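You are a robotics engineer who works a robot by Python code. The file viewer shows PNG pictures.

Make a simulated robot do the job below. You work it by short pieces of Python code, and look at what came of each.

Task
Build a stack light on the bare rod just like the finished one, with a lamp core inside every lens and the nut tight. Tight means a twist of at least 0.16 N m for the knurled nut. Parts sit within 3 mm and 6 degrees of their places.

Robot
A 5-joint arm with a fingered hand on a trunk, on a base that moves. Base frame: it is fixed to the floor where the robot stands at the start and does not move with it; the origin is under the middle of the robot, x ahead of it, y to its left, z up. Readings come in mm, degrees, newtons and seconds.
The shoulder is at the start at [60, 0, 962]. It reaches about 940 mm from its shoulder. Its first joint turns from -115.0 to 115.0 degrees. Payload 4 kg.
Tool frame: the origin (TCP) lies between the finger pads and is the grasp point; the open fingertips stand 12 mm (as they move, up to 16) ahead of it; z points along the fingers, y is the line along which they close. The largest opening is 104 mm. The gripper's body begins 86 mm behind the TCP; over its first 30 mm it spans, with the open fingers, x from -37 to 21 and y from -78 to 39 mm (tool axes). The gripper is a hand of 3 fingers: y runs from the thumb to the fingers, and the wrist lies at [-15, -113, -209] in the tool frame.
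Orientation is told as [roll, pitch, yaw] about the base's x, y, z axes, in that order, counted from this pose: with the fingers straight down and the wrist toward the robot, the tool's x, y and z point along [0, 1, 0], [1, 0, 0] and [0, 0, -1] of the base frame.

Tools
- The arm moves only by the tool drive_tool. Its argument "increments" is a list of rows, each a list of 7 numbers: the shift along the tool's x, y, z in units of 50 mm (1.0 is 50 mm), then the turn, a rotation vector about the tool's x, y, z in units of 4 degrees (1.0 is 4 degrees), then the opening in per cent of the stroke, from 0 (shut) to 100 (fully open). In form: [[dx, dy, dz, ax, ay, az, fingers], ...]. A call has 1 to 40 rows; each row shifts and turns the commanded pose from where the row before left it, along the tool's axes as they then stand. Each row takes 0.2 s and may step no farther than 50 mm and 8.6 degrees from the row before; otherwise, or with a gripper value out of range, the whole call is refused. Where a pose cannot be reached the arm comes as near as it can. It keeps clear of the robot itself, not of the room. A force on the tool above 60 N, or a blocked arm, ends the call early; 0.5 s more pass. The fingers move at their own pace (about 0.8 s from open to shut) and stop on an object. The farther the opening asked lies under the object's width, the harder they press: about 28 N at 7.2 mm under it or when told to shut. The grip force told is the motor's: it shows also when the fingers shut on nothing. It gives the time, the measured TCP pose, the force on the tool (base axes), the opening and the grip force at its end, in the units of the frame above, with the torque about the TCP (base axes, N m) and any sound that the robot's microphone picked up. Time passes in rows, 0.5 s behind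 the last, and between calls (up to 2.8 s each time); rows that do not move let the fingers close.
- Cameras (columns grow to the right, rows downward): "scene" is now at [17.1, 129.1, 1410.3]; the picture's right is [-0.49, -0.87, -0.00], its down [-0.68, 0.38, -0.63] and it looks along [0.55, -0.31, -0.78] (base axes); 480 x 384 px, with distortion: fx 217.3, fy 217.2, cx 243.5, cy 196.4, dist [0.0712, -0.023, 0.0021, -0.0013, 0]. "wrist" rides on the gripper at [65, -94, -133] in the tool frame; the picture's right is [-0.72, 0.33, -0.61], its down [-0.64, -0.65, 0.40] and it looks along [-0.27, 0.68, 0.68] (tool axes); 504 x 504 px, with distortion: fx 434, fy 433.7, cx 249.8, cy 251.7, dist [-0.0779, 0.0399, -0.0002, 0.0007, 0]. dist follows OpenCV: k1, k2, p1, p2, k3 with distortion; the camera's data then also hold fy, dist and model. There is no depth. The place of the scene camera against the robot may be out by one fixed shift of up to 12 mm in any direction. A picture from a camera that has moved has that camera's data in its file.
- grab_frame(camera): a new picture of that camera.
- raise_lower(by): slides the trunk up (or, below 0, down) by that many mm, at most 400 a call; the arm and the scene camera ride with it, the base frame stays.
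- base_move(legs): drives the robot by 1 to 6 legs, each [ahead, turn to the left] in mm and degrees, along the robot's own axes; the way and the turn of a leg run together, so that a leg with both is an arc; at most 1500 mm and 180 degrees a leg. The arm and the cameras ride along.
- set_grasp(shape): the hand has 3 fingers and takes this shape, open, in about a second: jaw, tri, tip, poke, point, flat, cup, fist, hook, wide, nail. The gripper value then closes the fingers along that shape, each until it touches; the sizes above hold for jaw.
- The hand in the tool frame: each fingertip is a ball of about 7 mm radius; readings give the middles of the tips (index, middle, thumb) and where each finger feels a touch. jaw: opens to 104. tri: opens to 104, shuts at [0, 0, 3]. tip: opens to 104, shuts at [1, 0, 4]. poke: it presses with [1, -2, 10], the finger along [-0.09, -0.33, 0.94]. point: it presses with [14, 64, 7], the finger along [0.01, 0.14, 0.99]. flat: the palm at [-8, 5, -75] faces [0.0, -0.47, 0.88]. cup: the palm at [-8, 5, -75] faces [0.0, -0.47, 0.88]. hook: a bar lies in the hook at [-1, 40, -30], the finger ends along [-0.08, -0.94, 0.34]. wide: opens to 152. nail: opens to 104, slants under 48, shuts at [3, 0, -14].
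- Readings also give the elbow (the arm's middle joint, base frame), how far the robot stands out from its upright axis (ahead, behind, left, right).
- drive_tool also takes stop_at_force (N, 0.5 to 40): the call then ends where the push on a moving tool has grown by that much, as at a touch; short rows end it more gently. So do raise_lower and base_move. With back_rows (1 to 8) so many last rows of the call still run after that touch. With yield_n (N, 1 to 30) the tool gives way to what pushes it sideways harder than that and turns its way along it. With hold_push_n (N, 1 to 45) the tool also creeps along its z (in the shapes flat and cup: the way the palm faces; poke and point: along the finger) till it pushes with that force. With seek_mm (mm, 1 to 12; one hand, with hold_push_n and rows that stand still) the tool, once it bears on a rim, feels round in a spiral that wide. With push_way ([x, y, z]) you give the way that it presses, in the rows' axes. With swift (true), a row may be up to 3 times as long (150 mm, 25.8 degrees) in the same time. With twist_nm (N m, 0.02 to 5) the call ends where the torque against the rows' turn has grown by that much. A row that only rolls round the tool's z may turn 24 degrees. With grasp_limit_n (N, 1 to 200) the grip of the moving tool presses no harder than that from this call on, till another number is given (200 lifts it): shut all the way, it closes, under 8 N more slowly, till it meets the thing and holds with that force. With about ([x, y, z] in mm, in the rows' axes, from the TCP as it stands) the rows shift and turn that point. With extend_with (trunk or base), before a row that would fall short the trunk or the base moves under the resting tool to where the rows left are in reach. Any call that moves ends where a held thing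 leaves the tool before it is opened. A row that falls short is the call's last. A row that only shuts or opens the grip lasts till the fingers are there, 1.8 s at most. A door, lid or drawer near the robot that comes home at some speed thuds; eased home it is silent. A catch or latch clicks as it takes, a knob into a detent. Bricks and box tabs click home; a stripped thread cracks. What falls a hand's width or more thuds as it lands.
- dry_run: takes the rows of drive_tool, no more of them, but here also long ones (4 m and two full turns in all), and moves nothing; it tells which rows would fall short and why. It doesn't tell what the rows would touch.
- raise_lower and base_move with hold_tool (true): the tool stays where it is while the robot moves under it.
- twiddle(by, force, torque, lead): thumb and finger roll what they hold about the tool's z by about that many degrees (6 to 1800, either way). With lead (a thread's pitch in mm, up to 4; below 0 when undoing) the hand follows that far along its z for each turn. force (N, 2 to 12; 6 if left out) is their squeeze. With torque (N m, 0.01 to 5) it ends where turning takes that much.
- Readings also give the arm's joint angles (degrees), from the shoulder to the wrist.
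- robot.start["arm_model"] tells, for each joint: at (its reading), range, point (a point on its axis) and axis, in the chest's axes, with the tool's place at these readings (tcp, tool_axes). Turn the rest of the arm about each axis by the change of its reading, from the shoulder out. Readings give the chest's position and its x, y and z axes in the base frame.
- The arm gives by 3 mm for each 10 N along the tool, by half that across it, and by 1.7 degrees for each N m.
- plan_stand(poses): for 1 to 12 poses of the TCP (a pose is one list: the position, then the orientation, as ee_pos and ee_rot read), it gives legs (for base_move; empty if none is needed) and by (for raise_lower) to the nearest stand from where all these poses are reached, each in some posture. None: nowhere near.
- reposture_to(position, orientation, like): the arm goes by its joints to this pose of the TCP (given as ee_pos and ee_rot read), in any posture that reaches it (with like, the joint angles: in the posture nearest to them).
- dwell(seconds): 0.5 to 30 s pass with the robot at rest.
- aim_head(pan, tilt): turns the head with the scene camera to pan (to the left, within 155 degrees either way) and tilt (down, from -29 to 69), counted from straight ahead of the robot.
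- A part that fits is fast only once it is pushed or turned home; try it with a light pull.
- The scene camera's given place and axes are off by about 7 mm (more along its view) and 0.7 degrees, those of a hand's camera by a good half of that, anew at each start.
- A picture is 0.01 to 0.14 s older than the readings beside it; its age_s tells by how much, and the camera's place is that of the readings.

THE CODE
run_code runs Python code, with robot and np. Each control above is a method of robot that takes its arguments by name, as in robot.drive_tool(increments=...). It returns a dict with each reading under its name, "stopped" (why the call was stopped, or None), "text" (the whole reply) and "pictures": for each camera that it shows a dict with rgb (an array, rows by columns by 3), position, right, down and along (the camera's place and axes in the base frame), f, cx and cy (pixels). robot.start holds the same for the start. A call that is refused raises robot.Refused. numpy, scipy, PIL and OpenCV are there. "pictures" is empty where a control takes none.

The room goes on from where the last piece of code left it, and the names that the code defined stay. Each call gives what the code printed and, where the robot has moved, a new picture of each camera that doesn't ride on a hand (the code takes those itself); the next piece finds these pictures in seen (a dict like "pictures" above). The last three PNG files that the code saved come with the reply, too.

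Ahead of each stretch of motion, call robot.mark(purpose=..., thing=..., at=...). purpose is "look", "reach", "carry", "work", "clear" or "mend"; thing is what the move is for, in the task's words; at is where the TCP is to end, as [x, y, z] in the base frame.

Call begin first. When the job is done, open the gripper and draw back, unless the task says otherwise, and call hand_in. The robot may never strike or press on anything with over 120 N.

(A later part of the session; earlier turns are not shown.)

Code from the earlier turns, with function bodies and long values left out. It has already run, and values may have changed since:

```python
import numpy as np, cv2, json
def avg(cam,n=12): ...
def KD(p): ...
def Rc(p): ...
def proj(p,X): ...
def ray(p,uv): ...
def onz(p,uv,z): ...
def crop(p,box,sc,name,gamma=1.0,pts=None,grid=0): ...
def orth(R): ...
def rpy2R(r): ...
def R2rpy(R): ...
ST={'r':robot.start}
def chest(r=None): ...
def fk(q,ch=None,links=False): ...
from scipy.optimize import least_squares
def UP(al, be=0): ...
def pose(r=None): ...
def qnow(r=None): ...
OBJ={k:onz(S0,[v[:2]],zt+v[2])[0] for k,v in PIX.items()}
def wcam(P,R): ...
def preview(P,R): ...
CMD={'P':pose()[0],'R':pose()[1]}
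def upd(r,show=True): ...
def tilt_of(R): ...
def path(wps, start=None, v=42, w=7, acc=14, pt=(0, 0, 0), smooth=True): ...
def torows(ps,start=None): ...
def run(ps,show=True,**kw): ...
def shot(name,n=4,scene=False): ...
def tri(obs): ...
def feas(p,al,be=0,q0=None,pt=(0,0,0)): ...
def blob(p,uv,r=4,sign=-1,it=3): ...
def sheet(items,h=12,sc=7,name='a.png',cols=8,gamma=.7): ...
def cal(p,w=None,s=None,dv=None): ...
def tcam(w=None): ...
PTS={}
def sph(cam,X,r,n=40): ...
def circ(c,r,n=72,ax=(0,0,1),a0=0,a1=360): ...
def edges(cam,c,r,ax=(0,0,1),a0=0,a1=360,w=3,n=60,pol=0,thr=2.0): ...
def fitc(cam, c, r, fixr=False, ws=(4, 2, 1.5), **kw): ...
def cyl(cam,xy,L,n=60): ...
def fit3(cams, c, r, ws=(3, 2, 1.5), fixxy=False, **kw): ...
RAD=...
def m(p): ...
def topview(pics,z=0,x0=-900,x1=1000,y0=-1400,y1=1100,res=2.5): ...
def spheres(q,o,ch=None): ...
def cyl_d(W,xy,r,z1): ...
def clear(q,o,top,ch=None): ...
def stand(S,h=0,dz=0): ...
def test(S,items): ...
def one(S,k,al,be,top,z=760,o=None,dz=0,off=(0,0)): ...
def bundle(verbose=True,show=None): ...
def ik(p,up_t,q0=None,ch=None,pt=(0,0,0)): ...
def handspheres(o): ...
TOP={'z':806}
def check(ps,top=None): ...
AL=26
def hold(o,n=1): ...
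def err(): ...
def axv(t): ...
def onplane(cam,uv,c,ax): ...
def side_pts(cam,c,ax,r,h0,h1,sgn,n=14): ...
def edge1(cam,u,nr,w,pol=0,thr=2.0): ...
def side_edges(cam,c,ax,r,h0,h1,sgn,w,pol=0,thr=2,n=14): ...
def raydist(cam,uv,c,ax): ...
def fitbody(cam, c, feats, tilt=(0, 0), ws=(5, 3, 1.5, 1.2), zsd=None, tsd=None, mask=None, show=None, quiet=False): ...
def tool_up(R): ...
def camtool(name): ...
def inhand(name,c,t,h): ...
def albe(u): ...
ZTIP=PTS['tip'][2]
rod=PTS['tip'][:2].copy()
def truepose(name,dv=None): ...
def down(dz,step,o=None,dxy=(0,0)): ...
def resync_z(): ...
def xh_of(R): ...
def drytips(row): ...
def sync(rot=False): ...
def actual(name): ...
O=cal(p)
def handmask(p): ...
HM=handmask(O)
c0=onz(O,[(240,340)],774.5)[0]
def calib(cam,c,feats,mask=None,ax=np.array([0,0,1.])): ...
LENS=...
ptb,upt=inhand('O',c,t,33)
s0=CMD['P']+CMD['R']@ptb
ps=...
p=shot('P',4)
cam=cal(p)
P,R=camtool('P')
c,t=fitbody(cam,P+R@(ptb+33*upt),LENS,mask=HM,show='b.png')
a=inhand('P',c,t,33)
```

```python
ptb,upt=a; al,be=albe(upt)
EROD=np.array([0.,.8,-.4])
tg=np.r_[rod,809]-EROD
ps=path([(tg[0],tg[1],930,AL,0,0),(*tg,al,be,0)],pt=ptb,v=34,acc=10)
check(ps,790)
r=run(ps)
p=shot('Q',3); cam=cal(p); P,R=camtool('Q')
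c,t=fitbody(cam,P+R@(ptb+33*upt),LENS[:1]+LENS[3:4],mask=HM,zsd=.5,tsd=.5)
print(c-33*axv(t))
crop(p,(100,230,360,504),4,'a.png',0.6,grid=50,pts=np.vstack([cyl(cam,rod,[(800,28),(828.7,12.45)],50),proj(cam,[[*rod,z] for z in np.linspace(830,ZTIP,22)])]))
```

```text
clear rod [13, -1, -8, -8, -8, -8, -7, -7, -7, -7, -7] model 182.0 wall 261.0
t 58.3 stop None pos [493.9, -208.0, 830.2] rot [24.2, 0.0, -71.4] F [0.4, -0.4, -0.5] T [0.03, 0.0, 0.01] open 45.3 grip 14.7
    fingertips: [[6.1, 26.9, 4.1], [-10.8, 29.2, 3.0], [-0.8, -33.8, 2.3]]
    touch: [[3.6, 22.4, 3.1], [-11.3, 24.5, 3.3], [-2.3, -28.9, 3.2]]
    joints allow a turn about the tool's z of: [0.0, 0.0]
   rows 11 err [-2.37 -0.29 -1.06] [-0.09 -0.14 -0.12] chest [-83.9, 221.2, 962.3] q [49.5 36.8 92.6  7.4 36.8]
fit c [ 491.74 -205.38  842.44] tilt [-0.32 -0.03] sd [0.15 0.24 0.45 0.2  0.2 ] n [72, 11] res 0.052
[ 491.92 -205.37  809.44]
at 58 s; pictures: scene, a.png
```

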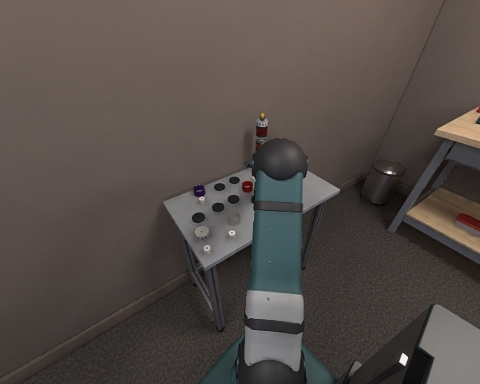

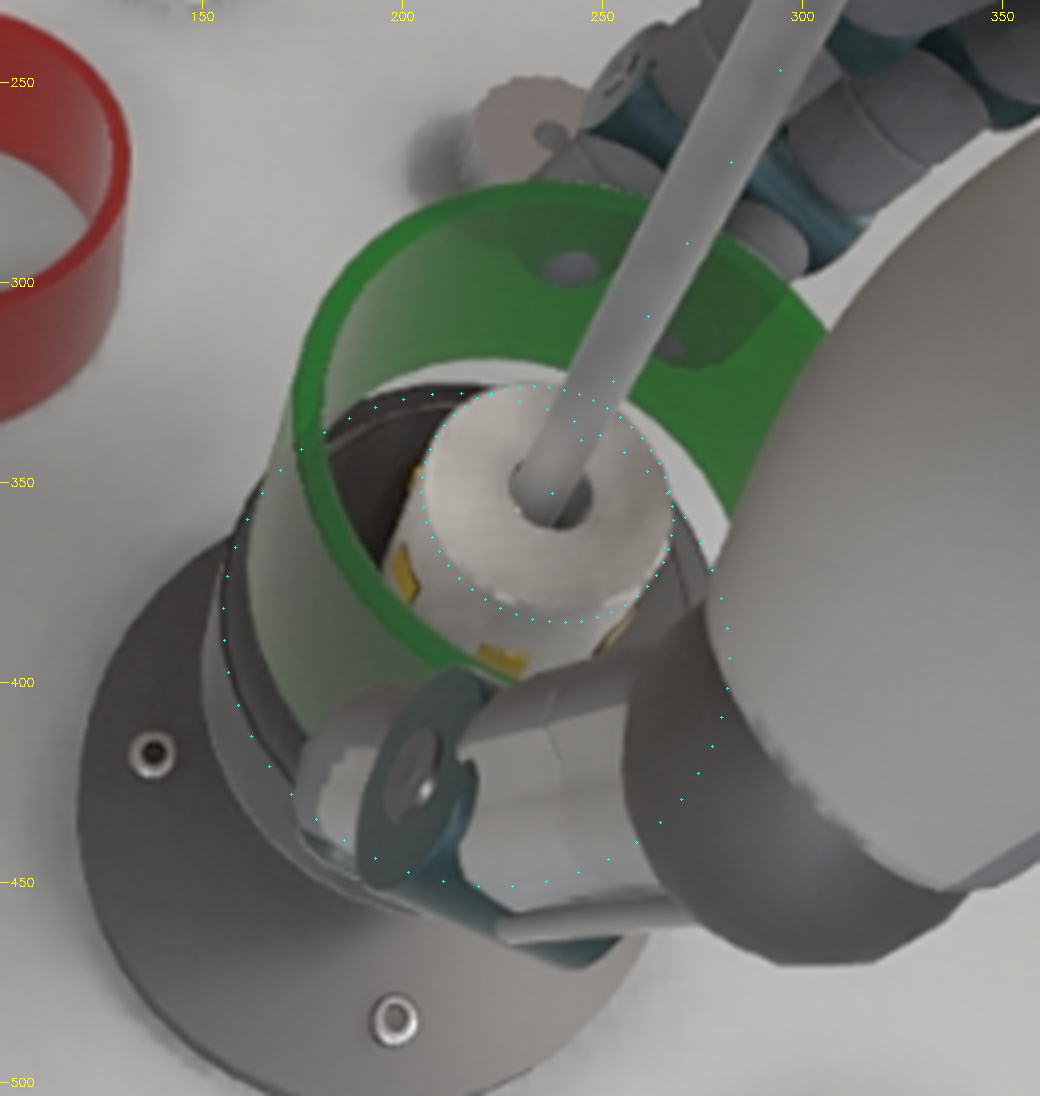

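```python
ps=down(4,2,dxy=(1.0,.7))
CM0=(CMD['P'].copy(),CMD['R'].copy()); CMD['P'],CMD['R']=ps[-1][:2]; ps+=down(10,2); CMD['P'],CMD['R']=CM0
r=run(ps,stop_at_force=4); print(sync())
p=shot('R',3); cam=cal(p); P,R=camtool('R')
c,t=fitbody(cam,P+R@(ptb+33*upt),LENS[:1]+LENS[3:4],mask=HM,zsd=.5,tsd=.5)
print(c-33*axv(t))
crop(p,(100,230,360,504),4,'a.png',0.6,grid=50)
```

```text
t 60.4 stop stopped in row 7: the force on the tool changed by as much as was asked; the commanded pose now lies on the row's line, as far along as the tool got pos [497.1, -207.4, 820.8] rot [24.3, 0.2, -71.3] F [0.2, 0.1, 0.8] T [0.06, 0.03, -0.03] open 45.8 grip 15.1
    fingertips: [[6.1, 26.9, 4.1], [-10.8, 29.2, 3.0], [-0.8, -33.8, 2.3]]
    touch: [[5.0, 23.1, 3.6], [-10.6, 24.5, 3.7], [-0.6, -28.5, 3.4]]
    joints allow a turn about the tool's z of: [0.0, 0.0]
    stopped in row 7: the force on the tool changed by as much as was asked; the commanded pose now lies on the row's line, as far along as the tool got
   rows 7 err [-0.17 -0.39  3.54] [ 0.13 -0.17 -0.13] chest [-83.9, 221.3, 962.3] q [49.3 37.9 92.4  6.5 36.9]
[-0.34  0.21  3.57]
fit c [ 492.82 -204.18  832.35] tilt [ 0.31 -0.05] sd [0.14 0.23 0.43 0.18 0.19] n [78, 13] res 0.045
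[ 492.64 -204.16  799.35]
at 60 s; pictures: scene, a.png
```

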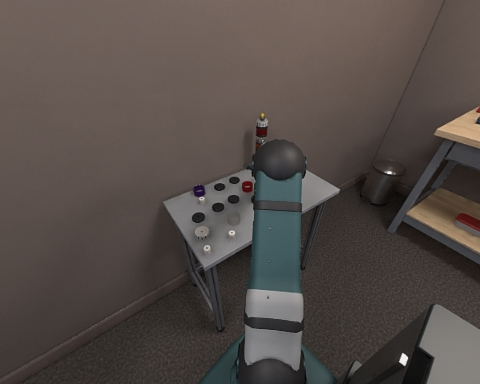

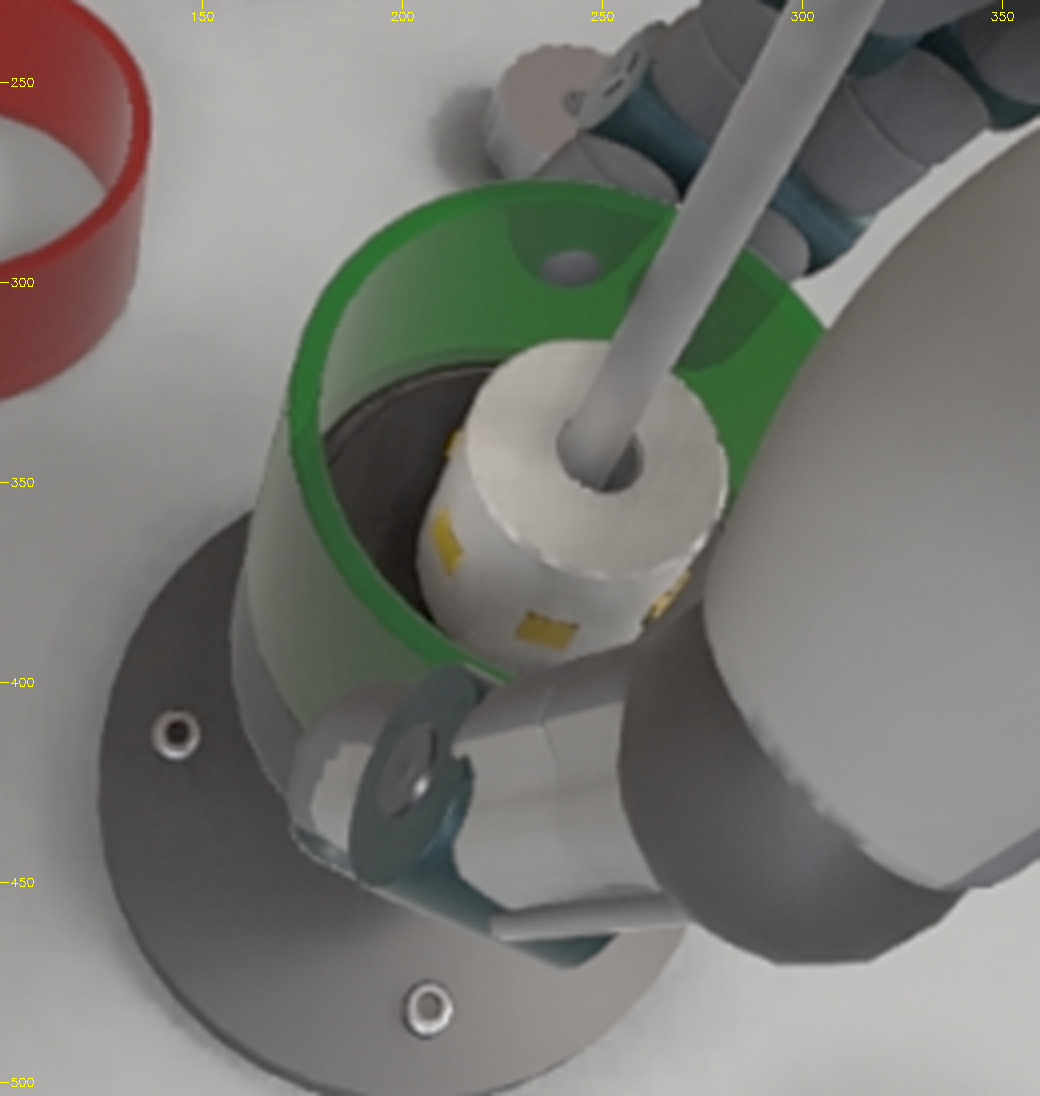

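```python
TOP['z']=833
xh=xh_of(CMD['R']); s0=CMD['P'].copy()
rel=hold(72,1); CMD['o']=72
ps=path([(*(s0-18*xh+[0,0,16]),25,0,72),(*(s0-48*xh+[0,22,42]),AL,0,76),(480,-85,880,AL,0,90),(540,-70,875,AL,0,100)])
check(ps)
robot.mark(purpose='clear',thing='green lens',at=[540,-70,875])
r=run(rel+ps)
robot.mark(purpose='reach',thing='black disc',at=[690,-199,752])
r=upd(robot.set_grasp(shape='tip')); CMD['o']=100
p=shot('T',4,True); cam=cal(p)
crop(p,(0,0,504,504),2,'a.png',0.7,grid=50)
```

```text
clear rod [3, 13, 25, 4, 13, 38, 50, 62, 61] model 173.0 wall 192.0
t 63.5 stop None pos [541.3, -71.2, 874.6] rot [26.0, 0.2, -61.1] F [0.9, -0.1, 0.3] T [-0.03, -0.01, 0.0] open 96.2 grip 0.0
    fingertips: [[5.0, 53.6, 3.6], [-11.1, 59.3, 4.4], [0.0, -59.0, 0.8]]
    joints allow a turn about the tool's z of: [0.0, 0.0]
   rows 10 err [ 1.3 -1.2 -0.4] [0.18 0.1  0.02] chest [-84.1, 221.3, 962.3] q [ 37.6  27.1 101.3   7.7  39.1]
t 64.5 stop None pos [541.4, -71.2, 874.6] rot [26.0, 0.1, -61.1] F [0.7, 0.3, 0.4] T [-0.01, 0.0, 0.0] open 93.5 grip 0.1
    fingertips: [[0.3, 53.9, 4.6], [-9.1, -3.0, -44.8], [0.0, -59.0, 0.8]]
at 66 s; pictures: scene, a.png
```

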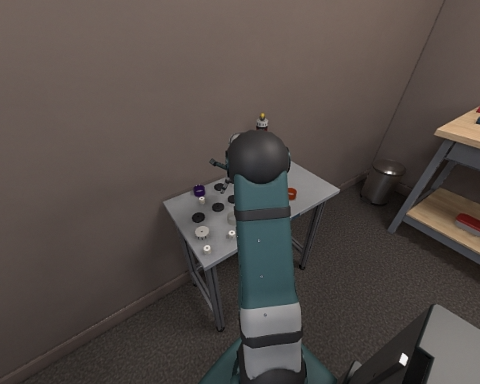

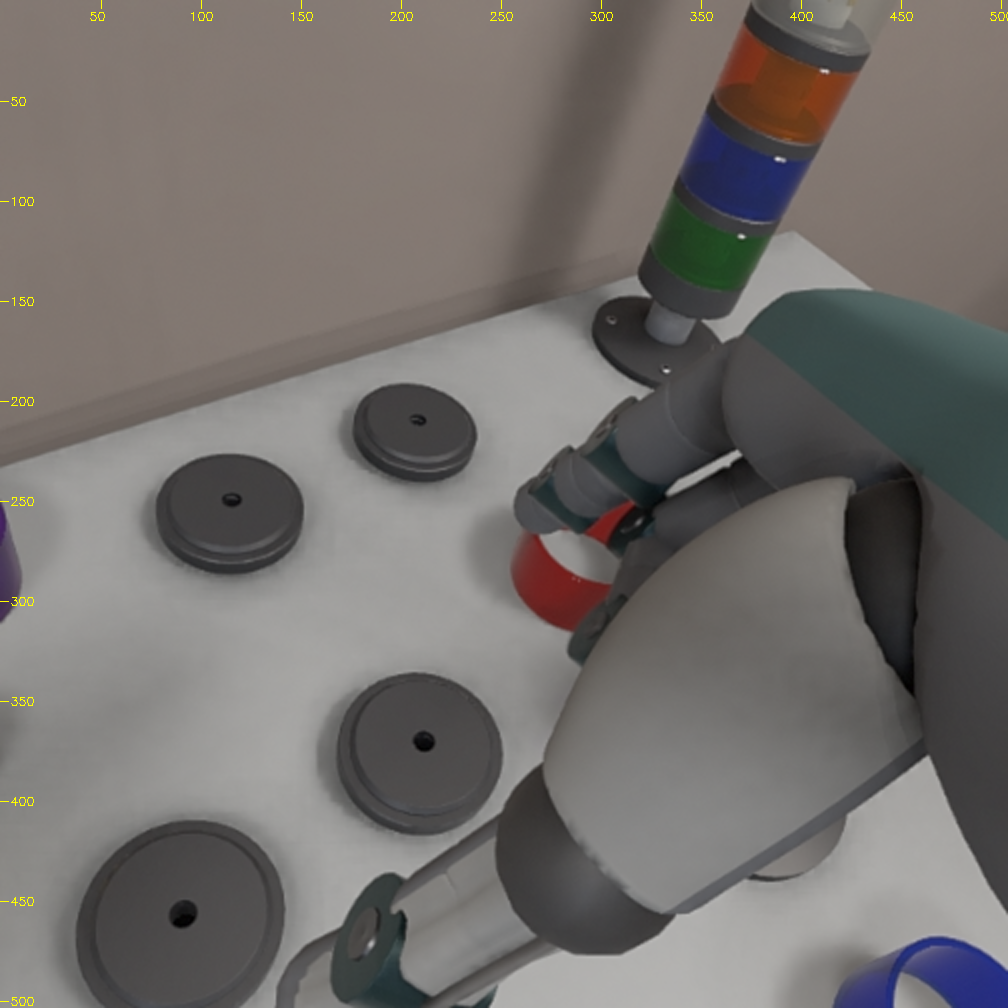

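```python
def handspheres(o):
    S=[]
    def cap(a,b,r,n=6):
        for t in np.linspace(0,1,n): S.append([*(np.array(a,float)*(1-t)+np.array(b,float)*t),r])
    h=o/2+7; tip=ST['r']['shape']!='jaw'
    for x,x2 in((0 if tip else 6,13),(-11,-17)):
        if tip and x<0: cap([-9,-3,-45],[-13,25,-40],9); cap([-13,25,-40],[x2,28,-86],11); continue
        cap([x,h,3.5],[(x+x2)/2,0.5*h+34,-38],8.5); cap([(x+x2)/2,.5*h+34,-38],[x2,28,-86],11)
    cap([0,-h,2.5],[0,-.4*h-30,-50],9); cap([0,-.4*h-30,-55],[3,-45,-115],17)
    for y in (15,-15,-50):
        for z in(-100,-120): S.append([-8,y,z,29])
    cap([-15,-60,-139],[-15,-113,-209],38,4)
    cap([65,-94,-133],[70,-103,-145],18,2); cap([60,-100,-145],[0,-90,-165],12,4)
    return np.array(S)
def check(ps,top=None,o=None,skip=None):
    out=[];q=None;oth={}
    for P,R,oo in ps:
        q,e=ik(P,R.T@[0,0,1.],q); W=spheres(q,(o if o is not None and oo<o else oo)*1.04)
        a=np.minimum(cyl_d(W,OBJ['rod'],28,top or TOP['z']),cyl_d(W,OBJ['rod'],3,1052)).min()
        out.append((a,cyl_d(W,OBJ['model'],29,1060).min(),785-(W[:,0]+W[:,3]).max()))
        for k in OBJ:
            if k in GONE or k in('rod','model',skip): continue
            oth[k]=min(oth.get(k,1e9),cyl_d(W,OBJ[k],RAD[k],755 if k[0]=='d' else 775 if RAD[k]==28 else 767).min())
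    out=np.array(out); print('clear rod',out[:,0].round().astype(int).tolist(),'model',out[:,1].min().round(),'wall',out[:,2].min().round(),{k:int(v) for k,v in oth.items() if v<25})
GONE={'c3','green'}
OBJ['red'][:2]=[593.6,-210.3]
for k in PTS:
    if k in OBJ and k not in ('cap',): OBJ[k][:2]=PTS[k][:2]
d=OBJ['d5']
ps=path([(640,-135,850,AL,0,78),(d[0],d[1],800,AL,0,72)])
check(ps,skip='d5'); check(path([(d[0],d[1],750,AL,0,72)],start=ps[-1][:2]),skip='d5'); print(robot.dry_run(increments=torows(ps))['text'])
```

```text
clear rod [57, 52, 55, 64, 56, 43, 36, 33] model 78.0 wall 65.0 {}
clear rod [33, 33, 33] model 74.0 wall 60.0 {'d4': 16}
every row is in reach
fingertips at the last pose, as now bent (base frame): [[717.0, -250.0, 798.0], [663.0, -208.0, 838.0], [664.0, -146.0, 799.0]]
at 68 s; pictures: scene
```

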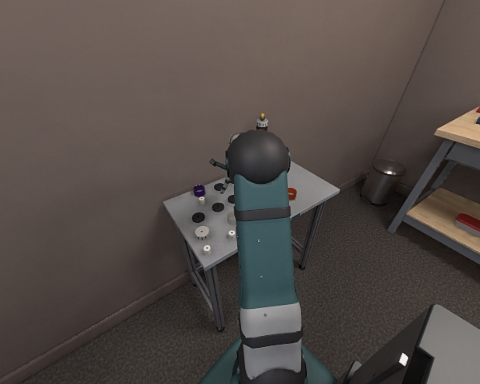

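```python
r=run(ps)
p=shot('U',4); cam=cal(p)
DISC=[('c',0,3.75,0,360,1),('c',-3.5,27.8,-150,60,1)]
crop(p,(0,0,504,504),2,'a.png',0.6,grid=50,pts=cyl(cam,d,[(754.8,3.75),(751.3,27.8)],40))
```

```text
t 71.8 stop None pos [690.0, -199.4, 799.2] rot [26.1, -0.1, -63.3] F [-0.2, -0.2, -0.6] T [0.0, 0.01, -0.01] open 81.7 grip 0.0
    fingertips: [[0.2, 47.5, 4.8], [-9.1, -4.4, -47.0], [0.1, -43.3, 3.0]]
    joints allow a turn about the tool's z of: [0.0, 0.0]
   rows 8 err [-0.29 -0.37 -0.8 ] [-0.04 -0.13  0.12] chest [-83.9, 221.3, 962.3] q [40.  69.5 36.9 29.4 39. ]
at 72 s; pictures: scene, a.png
```

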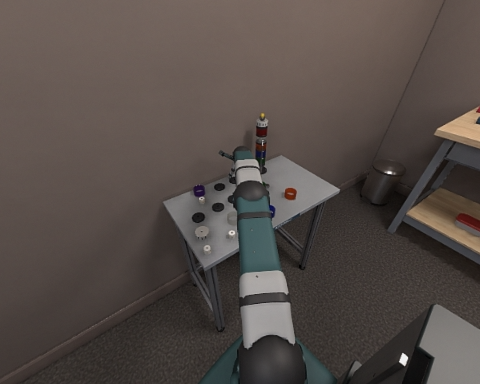

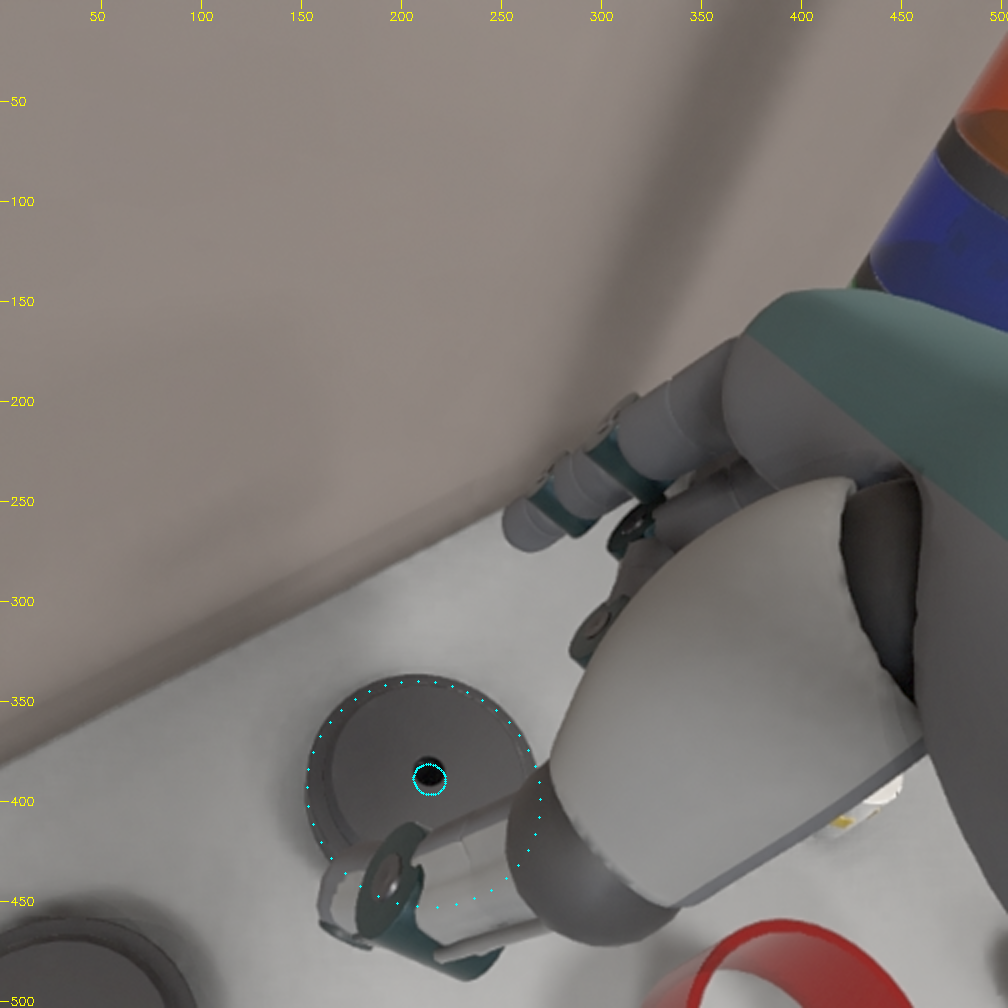

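```python
dd=fitc(cam,np.r_[onz(cam,[(214,385.3)],754.8)[0]],3.75,pol=1,ws=(2,1.5)); print(dd)
DISC=[('c',0,3.75,0,360,1)]+calib(cam,dd[0],[('c',-3.5,27.8,-130,40,1),('c',0,22.8,-60,90,-1)])
c,t=fitbody(cam,dd[0],DISC,tsd=.2,show='a.png')
e=actual('U')-CMD['P']; print(e,camtool('U')[0]-CMD['P'])
cd=c[:2]-(camtool('U')[0]-CMD['P'])[:2]
BE=1.2
ptg=np.array([0.15,-1.5,3.7])
ps=path([(cd[0],cd[1],754,AL,BE,72,16)],pt=ptg,acc=8)
r=run(ps)
ps=down(9,1.5)
r=run(ps,stop_at_force=2.5); print(sync())
ft=np.array(r['fingertips']); print((pose()[0]+ft@pose()[1].T))
p=shot('V',4); cam=cal(p)
P,R=camtool('V'); c,t=fitbody(cam,c,DISC,tsd=.2,ws=(7,3,1.5),show='b.png'); print((P+ft@R.T), xh_of(R)@(c-P), R[:,1]@(c-P))
```

```text
(array([ 691.92, -200.26,  754.8 ]), np.float64(3.772892747294477), np.float64(0.027311596805041694), 60)
['c', -3.6, 28.01, -130.0, 40.0, 1.0] 47 0.04
['c', -0.17, 22.58, -60.0, 90.0, -1.0] 47 0.062
fit c [ 691.95 -200.3   754.7 ] tilt [-0.08 -0.05] sd [0.06 0.07 0.18 0.1  0.11] n [33, 86, 79] res 0.04
[-0.02 -0.39  0.12] [ 0.25 -0.41  1.03]
t 73.2 stop None pos [691.4, -200.9, 757.9] rot [26.0, -1.2, -62.8] F [0.0, 0.2, -0.1] T [0.0, -0.03, -0.02] open 76.5 grip 0.2
    fingertips: [[-0.4, 44.6, 4.6], [-9.1, -4.4, -47.0], [-0.2, -44.9, 2.9]]
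    joints allow a turn about the tool's z of: [0.0, 0.0]
   rows 4 err [0.61 1.07 0.61] [0.   0.   0.15] chest [-83.8, 221.2, 962.3] q [40.  73.1 37.4 24.4 38.2]
t 74.7 stop stopped in row 5: the force on the tool changed by as much as was asked; the commanded pose now lies on the row's line, as far along as the tool got pos [689.7, -201.3, 753.3] rot [26.0, -1.1, -62.8] F [-0.1, 0.9, 1.2] T [0.02, -0.02, 0.01] open 73.3 grip 0.0
    fingertips: [[-0.4, 44.6, 4.6], [-9.1, -4.4, -47.0], [-0.2, -44.9, 2.9]]
    joints allow a turn about the tool's z of: [0.0, 0.0]
    stopped in row 5: the force on the tool changed by as much as was asked; the commanded pose now lies on the row's line, as far along as the tool got
   rows 6 err [-1.09  0.67  5.01] [0.09 0.05 0.14] chest [-83.8, 221.2, 962.3] q [40.  73.6 37.1 24.3 38.2]
[ 0.05 -0.38  5.2 ]
[[ 711.59 -240.28  749.85]
 [ 661.75 -209.89  791.46]
 [ 670.17 -160.92  749.74]]
fit c [ 690.98 -200.4   753.83] tilt [-0.13 -0.25] sd [0.09 0.11 0.2  0.1  0.1 ] n [33, 74, 63] res 0.054
[[ 712.49 -240.15  749.76]
 [ 662.75 -209.64  791.41]
 [ 671.26 -160.69  749.69]] 0.5852494770695129 -0.5049324336432436
at 75 s; pictures: scene, a.png, b.png
```

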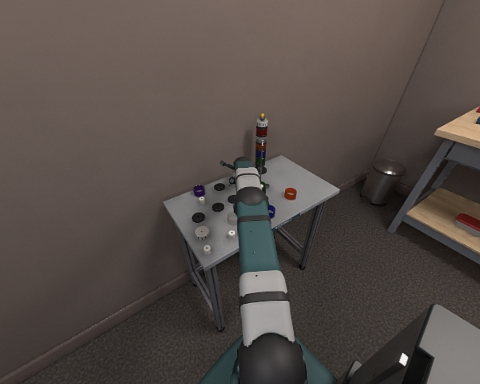

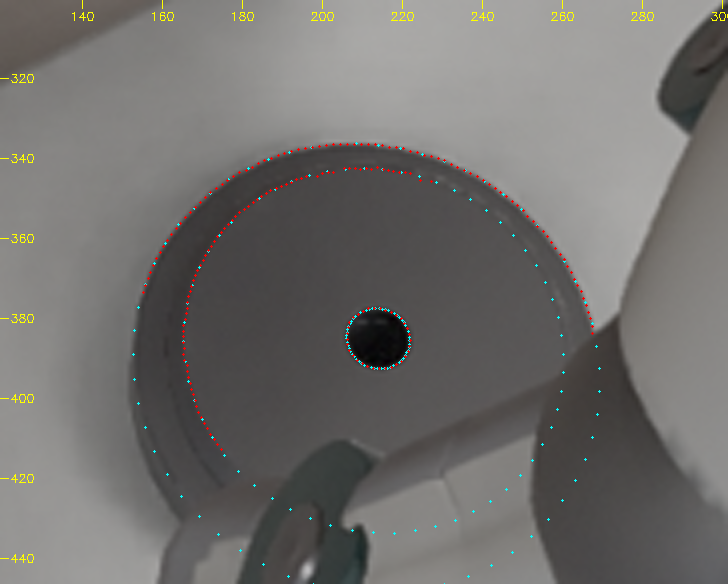

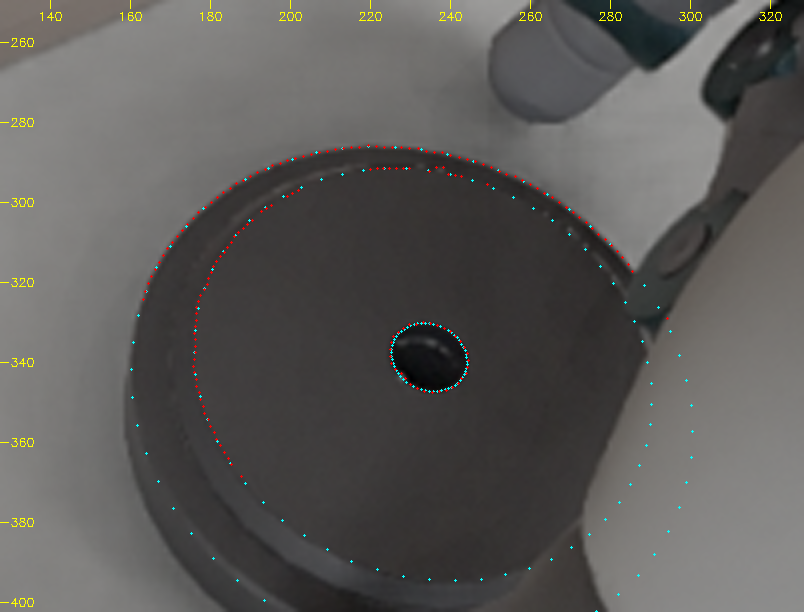

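```python
r=run(hold(0),grasp_limit_n=14)
p=shot('W',3); cam=cal(p)
c,t=fitbody(cam,c,DISC,ws=(9,5,3,1.5),show='a.png'); a=inhand('W',c,t,13.7); print(a,albe(a[1]))
robot.mark(purpose='carry',thing='black disc',at=[*map(float,rod),843])
ps=path([(CMD['P'][0]-2,CMD['P'][1]+8,800,AL,BE,0,20)],acc=9)
r=run(ps)
p=shot('X',3); cam=cal(p); P,R=camtool('X')
c,t=fitbody(cam,P+R@(a[0]+13.7*a[1]),DISC,ws=(7,5,3,1.5),show='b.png'); a=inhand('X',c,t,13.7); print(a,albe(a[1]))
```

```text
t 76.0 stop None pos [689.7, -201.6, 753.6] rot [26.0, -1.2, -62.8] F [0.0, 0.1, 0.1] T [-0.03, 0.02, 0.0] open 49.7 grip 14.4
    mean force: [0.07, -0.17, 0.43]
    fingertips: [[0.0, 30.0, 4.6], [-8.7, -3.6, -49.7], [-0.3, -32.4, 2.5]]
    touch: [[0.5, 27.1, 4.5], -, [-0.4, -28.0, 2.9]]
    joints allow a turn about the tool's z of: [0.0, 0.0]
   rows 1 err [-1.13  0.75  0.11] [0.   0.   0.14] chest [-83.8, 221.2, 962.3] q [40.  73.5 37.1 24.2 38.2]
fit c [ 690.68 -199.79  754.09] tilt [-0.19 -0.38] sd [0.08 0.1  0.19 0.11 0.12] n [33, 70, 64] res 0.044
(array([-4.89, -1.75, 12.09]), array([ 0.43,  0.02, -0.9 ])) (np.float64(25.64369050156464), np.float64(1.3928765765117201))
t 77.2 stop None pos [688.3, -194.5, 800.1] rot [26.2, -1.0, -62.8] F [0.5, -0.3, -0.2] T [0.01, 0.01, -0.02] open 47.6 grip 14.0
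    fingertips: [[0.0, 30.0, 4.6], [-9.2, -3.0, -57.7], [0.0, -32.5, 3.6]]
    touch: [[-0.2, 26.7, 3.8], -, [0.5, -26.6, 3.4]]
    joints allow a turn about the tool's z of: [0.0, 0.0]
   rows 4 err [-0.53 -0.15  0.1 ] [ 0.27 -0.09 -0.21] chest [-83.9, 221.3, 962.3] q [39.7 67.4 41.5 25.9 38.4]
fit c [ 688.78 -192.89  800.41] tilt [-0.29 -0.1 ] sd [0.08 0.1  0.18 0.1  0.12] n [33, 78, 54] res 0.054
(array([-5.15, -0.83, 12.45]), array([ 0.44,  0.02, -0.9 ])) (np.float64(25.840333199699533), np.float64(1.1750246615134794))
at 77 s; pictures: scene, a.png, b.png
```

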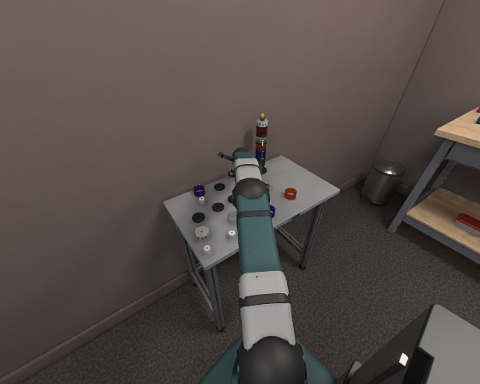

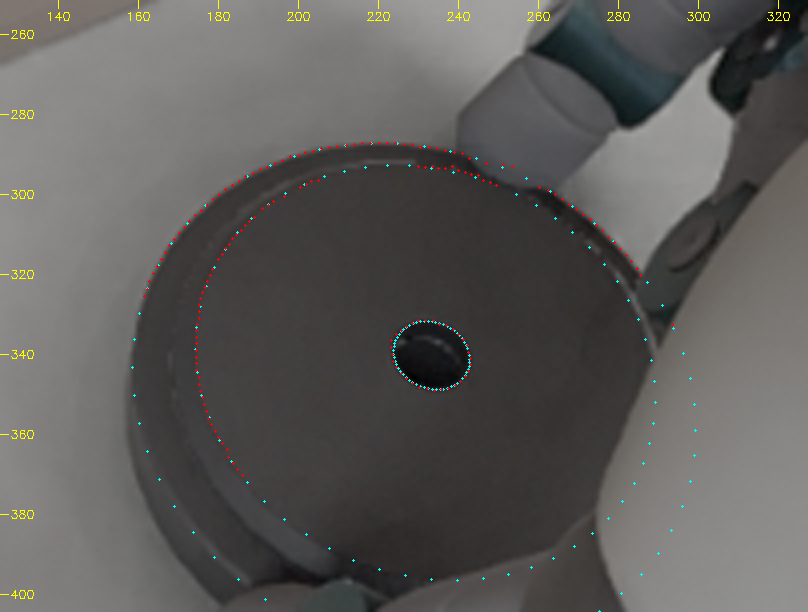

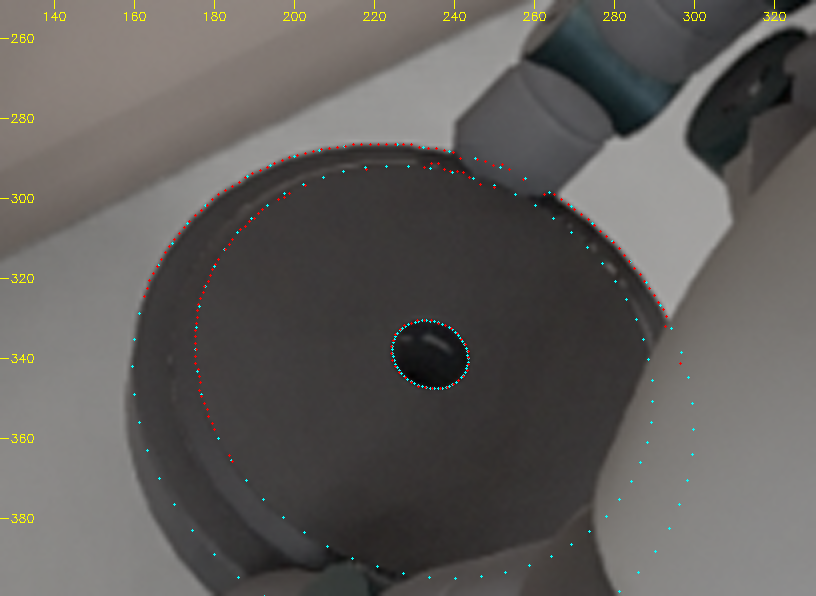

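```python
GONE.add('d5')
ptb,upt=a; al,be=albe(upt)
EROD=np.array([-.2,.5,-.2])
tg=np.r_[rod,ZTIP+7]-EROD
ps=path([(630,-150,930,al,be,0),(535,-150,ZTIP+12,al,be,0),(tg[0]+4,tg[1]+6,ZTIP+17,al,be,0),(*tg,al,be,0)],pt=ptb,acc=12)
check(ps,o=50)
r=run(ps)
def at_tip(name,feats,h,show='b.png',**kw):
    global c,t,a
    p=shot(name,3); cam=cal(p); P,R=camtool(name)
    c,t=fitbody(cam,P+R@(ptb+h*upt),feats,show=show,**kw); a=inhand(name,c,t,h)
    b=c-h*axv(t)+actual(name)-P; print('in hand',a[0],np.round(albe(a[1]),1),'bottom-tip',b-np.r_[rod,ZTIP],'cam only',c-h*axv(t)-np.r_[rod,ZTIP])
    crop(p,(0,0,504,504),2,'a.png',0.6,grid=50,pts=np.vstack([proj(cam,[[*rod,z] for z in np.linspace(TOP['z'],ZTIP,12)]),proj(cam,[PTS[k] for k in('my','ms1','ms2','ms3','c5','nut')])]))
    return b-np.r_[rod,ZTIP]
off=at_tip('Y',DISC,13.7)
```

```text
clear rod [37, 40, 46, 51, 48, 46, 47, 53, 53, 44, 28, 30, 25] model 91.0 wall 74.0 {}
t 80.3 stop None pos [491.4, -205.4, 1070.5] rot [25.8, -1.1, -72.2] F [-0.2, 0.5, -0.8] T [0.0, -0.01, 0.0] open 47.6 grip 14.4
    fingertips: [[0.0, 30.0, 4.6], [-8.3, -2.5, -58.5], [0.0, -32.5, 3.6]]
    touch: [[-0.7, 27.3, 4.3], -, [0.7, -26.5, 3.3]]
    joints allow a turn about the tool's z of: [0.0, 0.0]
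   rows 13 err [-0.61  0.35 -1.67] [0.06 0.06 0.18] chest [-83.9, 221.3, 962.3] q [49.6 22.4 75.3 37.3 38. ]
fit c [ 493.52 -204.23 1071.4 ] tilt [ 0.19 -0.22] sd [0.06 0.1  0.16 0.1  0.11] n [33, 84, 62] res 0.049
in hand [-5.   -0.86 12.26] [25.8  1.4] bottom-tip [0.34 0.1  5.98] cam only [1.08 0.31 6.2 ]
at 80 s; pictures: scene, b.png, a.png
```

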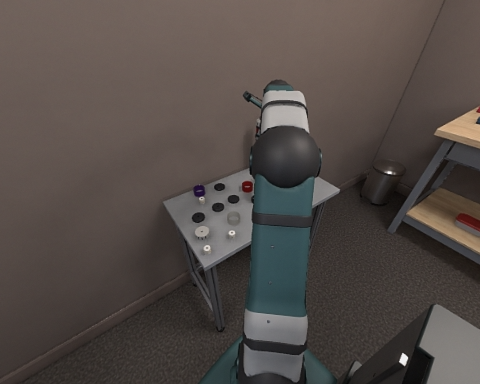

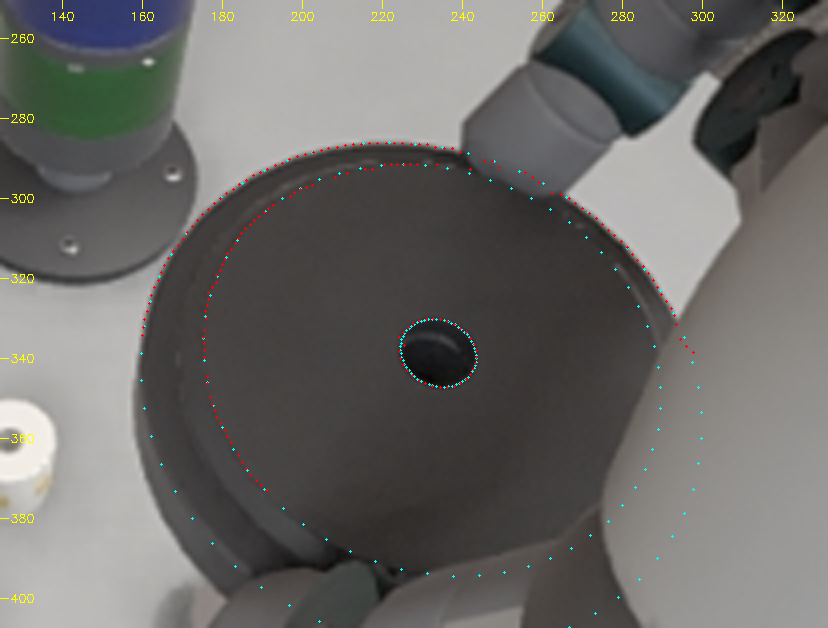

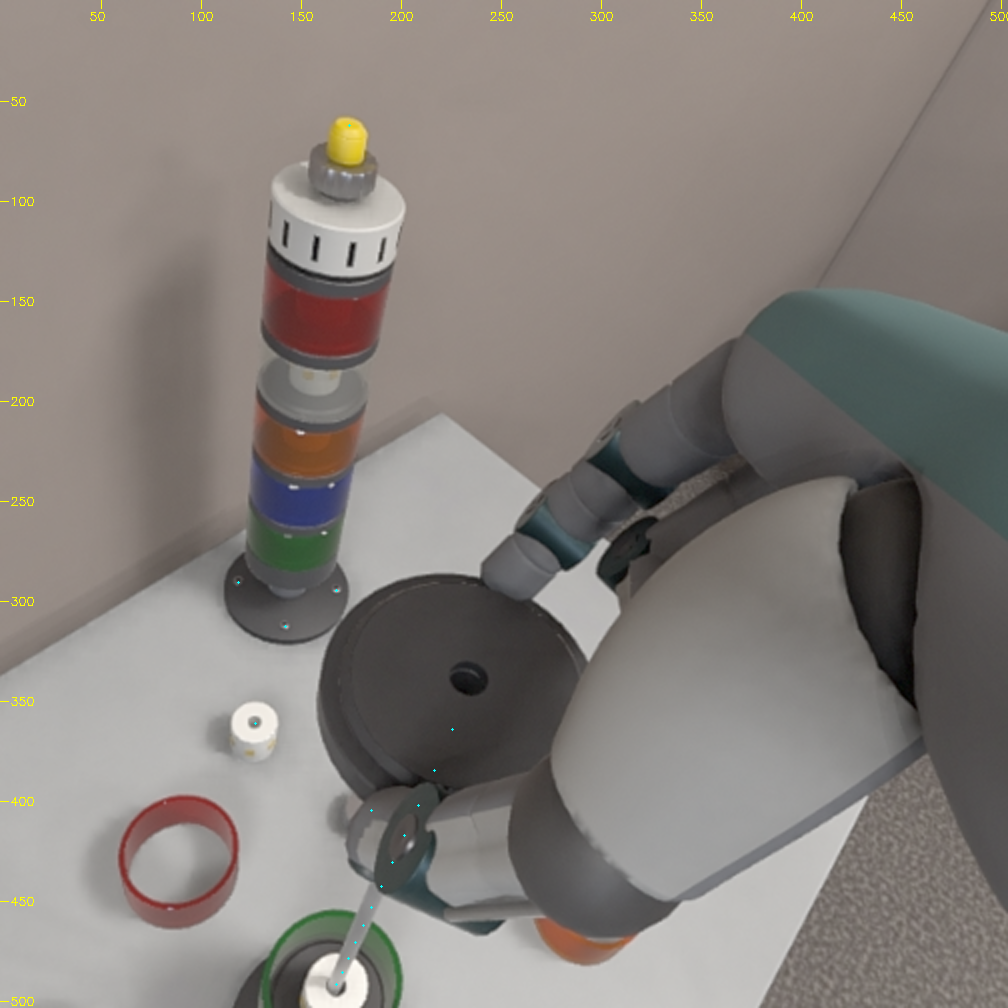

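```python
r=run(down(26,4),stop_at_force=4)
if r['stopped']: sync()
p=shot('Z',3); cam=cal(p)
crop(p,(140,250,340,450),4,'a.png',0.6,grid=50,pts=proj(cam,[[*rod,ZTIP]]))
```

```text
t 82.0 stop None pos [491.8, -205.9, 1047.1] rot [25.8, -1.1, -72.2] F [0.1, -0.1, 0.4] T [0.0, -0.02, -0.01] open 47.6 grip 13.9
    fingertips: [[0.0, 30.0, 4.6], [-8.3, -2.5, -58.5], [0.0, -32.5, 3.6]]
    touch: [[0.4, 26.7, 4.5], -, [-0.4, -27.1, 3.1]]
    joints allow a turn about the tool's z of: [0.0, 0.0]
   rows 7 err [-0.21 -0.15  0.93] [0.06 0.06 0.18] chest [-83.8, 221.2, 962.3] q [49.6 22.9 78.5 33.6 38. ]
at 82 s; pictures: scene, a.png
```

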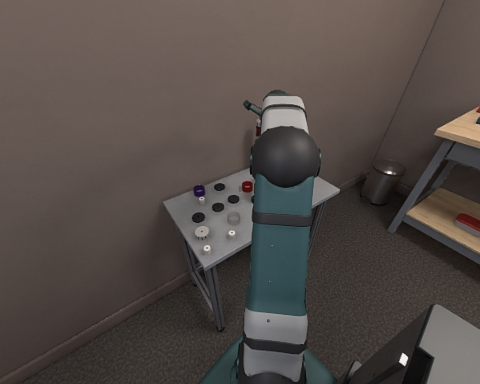

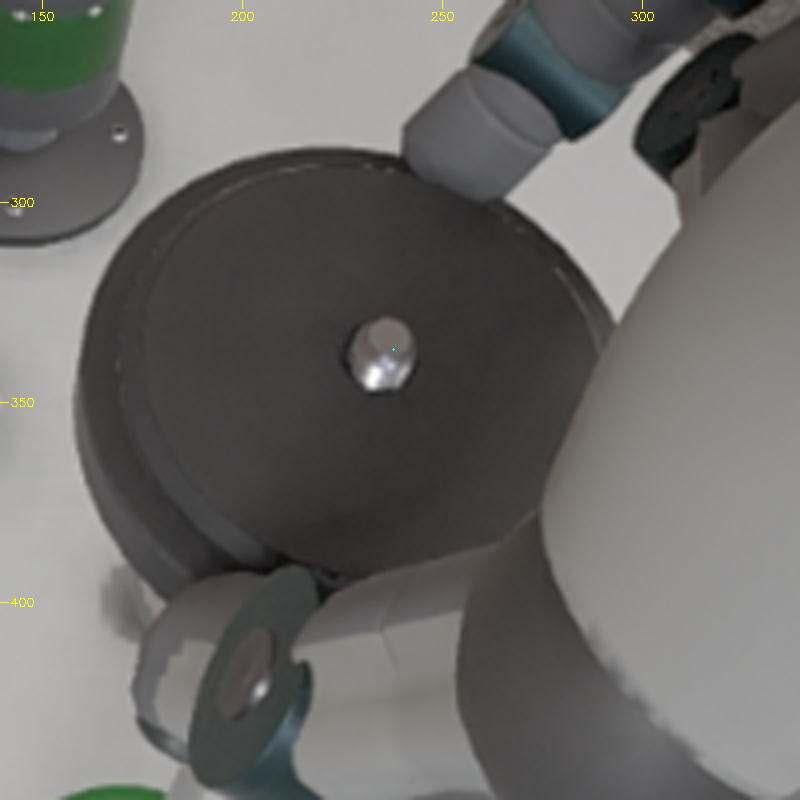

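```python
s0=CMD['P'].copy()
r=run(path([(s0[0]+.3,s0[1]+.3,851,al,be,0)],v=28,acc=9))
r=run(down(14,2),stop_at_force=4); print(sync())
p=shot('a1',3); cam=cal(p); P,R=camtool('a1')
c,t=fitbody(cam,P+R@(ptb+13.7*upt),DISC[1:],show='b.png',tsd=3)
crop(p,(100,230,360,504),4,'a.png',0.6,grid=50)
```

```text
t 84.4 stop None pos [492.6, -204.3, 851.8] rot [25.7, -1.0, -72.3] F [-0.3, -0.4, 0.1] T [0.01, -0.02, -0.01] open 46.8 grip 14.0
    fingertips: [[0.0, 30.0, 4.6], [-8.3, -2.5, -58.5], [-1.1, -32.1, 2.6]]
    touch: [[-0.2, 26.7, 3.9], -, [-0.6, -26.8, 3.3]]
    joints allow a turn about the tool's z of: [0.0, 0.0]
   rows 10 err [0.29 1.15 0.8 ] [0.12 0.19 0.04] chest [-83.8, 221.2, 962.3] q [49.5 34.  94.6  6.5 38.1]
t 86.5 stop stopped in row 7: the force on the tool changed by as much as was asked; the commanded pose now lies on the row's line, as far along as the tool got pos [492.2, -205.6, 841.7] rot [25.8, -1.1, -72.3] F [-0.1, 0.1, 1.9] T [-0.04, -0.04, 0.02] open 46.8 grip 13.9
    fingertips: [[0.0, 30.0, 4.6], [-8.3, -2.5, -58.5], [0.6, -32.8, 2.6]]
    touch: [[0.3, 27.5, 3.5], -, [0.0, -27.8, 2.3]]
    joints allow a turn about the tool's z of: [0.0, 0.0]
    stopped in row 7: the force on the tool changed by as much as was asked; the commanded pose now lies on the row's line, as far along as the tool got
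   rows 7 err [-0.11 -0.15  4.7 ] [0.06 0.06 0.04] chest [-84.0, 221.3, 962.3] q [49.6 34.7 95.   5.2 38. ]
[-0.51 -0.6   4.81]
fit c [ 492.73 -204.72  843.02] tilt [-0.29 -0.3 ] sd [0.15 0.22 0.34 0.18 0.17] n [78, 59] res 0.043
at 86 s; pictures: scene, b.png, a.png
```

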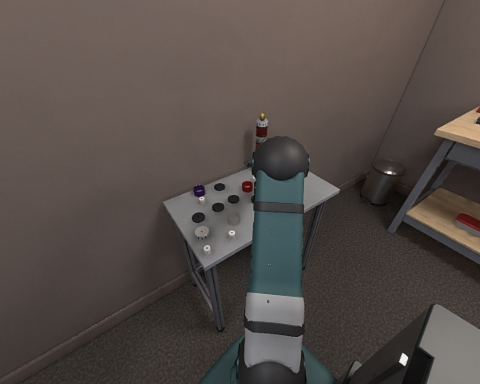

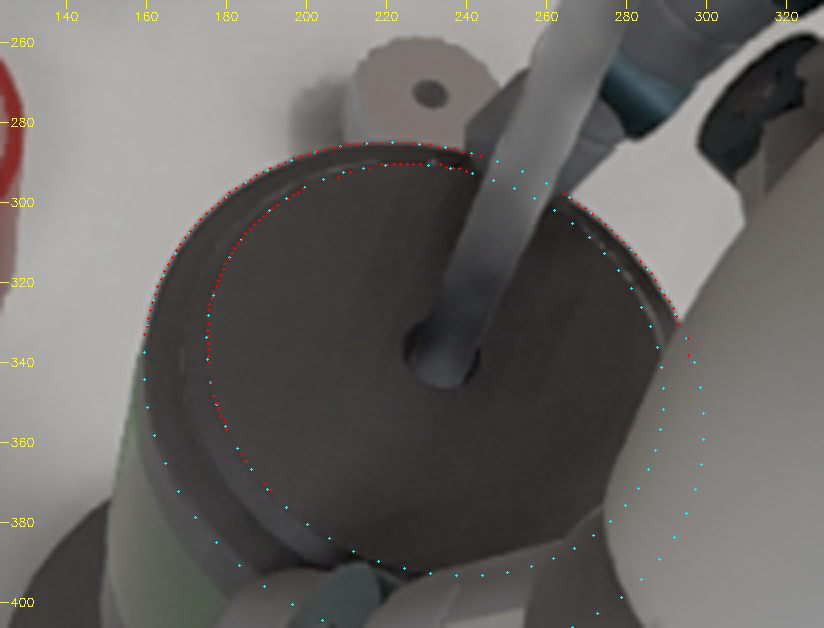

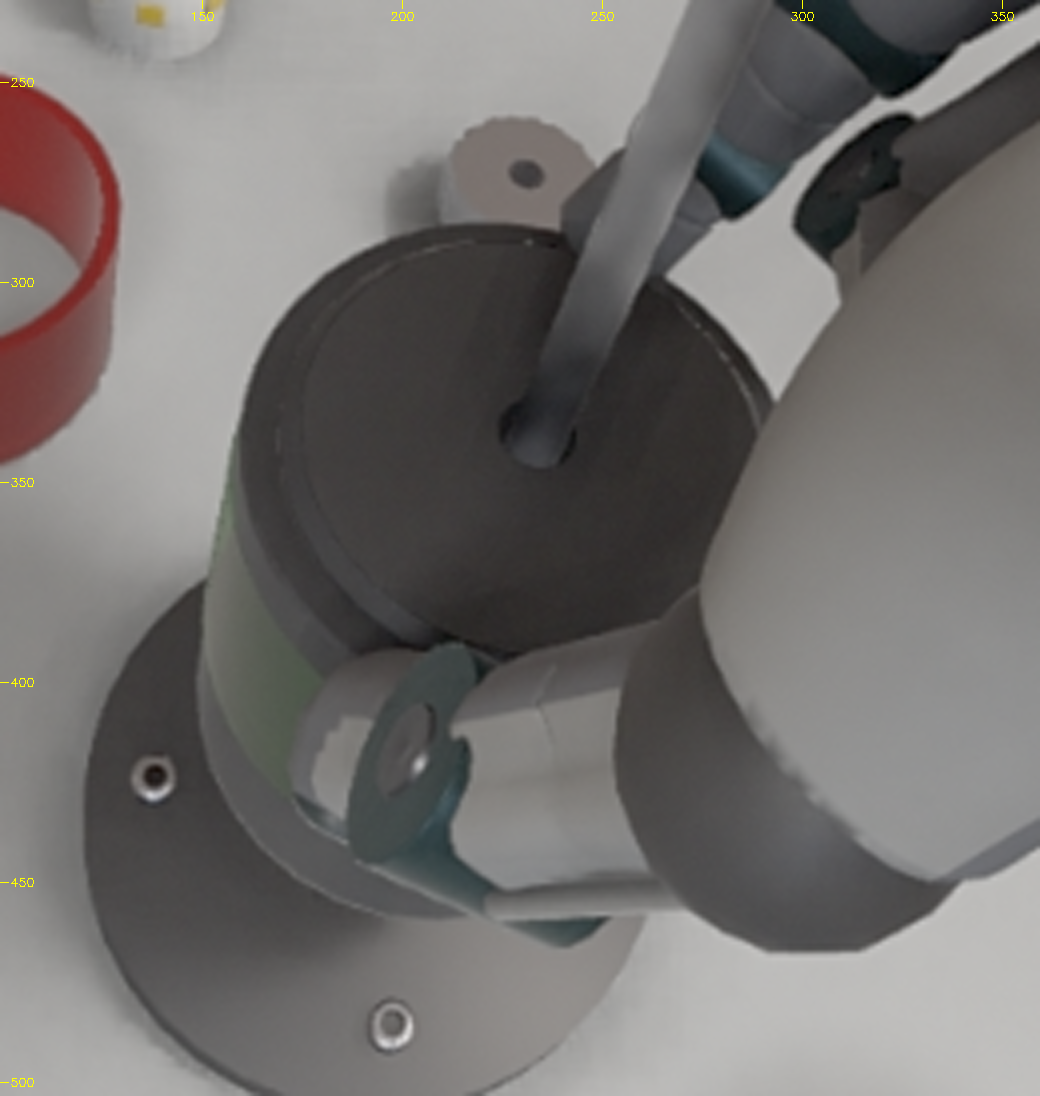

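```python
TOP['z']=844
OBJ['c2'][:2]=[390.2,25.8]; OBJ['blue'][:2]+=[1.5,-.8]; OBJ['orange'][:2]+=[1.5,-.8]; OBJ['clear'][:2]+=[1.5,-.8]; OBJ['yel'][:2]+=[1.5,-.8]; OBJ['purple'][:2]+=[2,-1]
PTG=np.array([0.,-1.2,3.6])
def pregrasp(k,zg,al=AL,back=52,be=BE):
    P,R,q=feas([*OBJ[k][:2],zg],al,be,pt=PTG); return P-back*R[:,2]
def leave(o,side=22,up=40,out=48):
    xh=xh_of(CMD['R']); s0=CMD['P'].copy(); y=CMD['R'][:,1]*[1,1,0]; al,be=tilt_of(CMD['R'])
    return [(*(s0-.42*out*xh+[0,0,.35*up]),al,be,o),(*(s0-out*xh-side*y+[0,0,up]),al,be,o)]
def go_next(thing,k,zg,orel,o,via=(),al=AL,prev='',lv={},back=52):
    rel=hold(orel,1); CMD['o']=orel
    pg=pregrasp(k,zg,al,back)
    W=leave(orel,**lv)+[tuple(v) for v in via]+[(*pg,al,BE,o)]
    ps=path(W); check(ps,skip=k); return rel+ps,pg
ps,pg=go_next('lamp core','c2',759,70,44,via=[(400,-70,872,AL,BE,55)],lv=dict(out=52,side=20,up=34))
robot.mark(purpose='reach',thing='lamp core',at=[float(x) for x in np.r_[OBJ['c2'][:2],762]])
r=run(ps)
p=shot('a2',3); cam=cal(p)
CORE=[('c',0,12.45,-180,180,0),('c',0,3.8,0,360,1)]
crop(p,(0,0,504,504),2,'a.png',0.6,grid=50,pts=cyl(cam,OBJ['c2'],[(765.3,12.45)],30))
```

```text
clear rod [6, 20, 35, 37, 56, 89, 121, 141, 156, 165] model 184.0 wall 282.0 {}
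t 89.9 stop None pos [370.9, 13.4, 808.8] rot [26.0, -1.2, -62.5] F [0.9, -0.7, -0.1] T [-0.03, -0.01, -0.03] open 46.0 grip 0.0
    fingertips: [[0.2, 30.3, 4.1], [-9.0, -4.9, -46.8], [0.4, -31.5, 2.9]]
    joints allow a turn about the tool's z of: [0.0, 0.0]
   rows 11 err [ 1.75 -0.11 -0.19] [-0.   -0.    0.04] chest [-83.8, 221.3, 962.3] q [ 39.6  11.  142.4 -18.7  38.3]
at 90 s; pictures: scene, a.png
```

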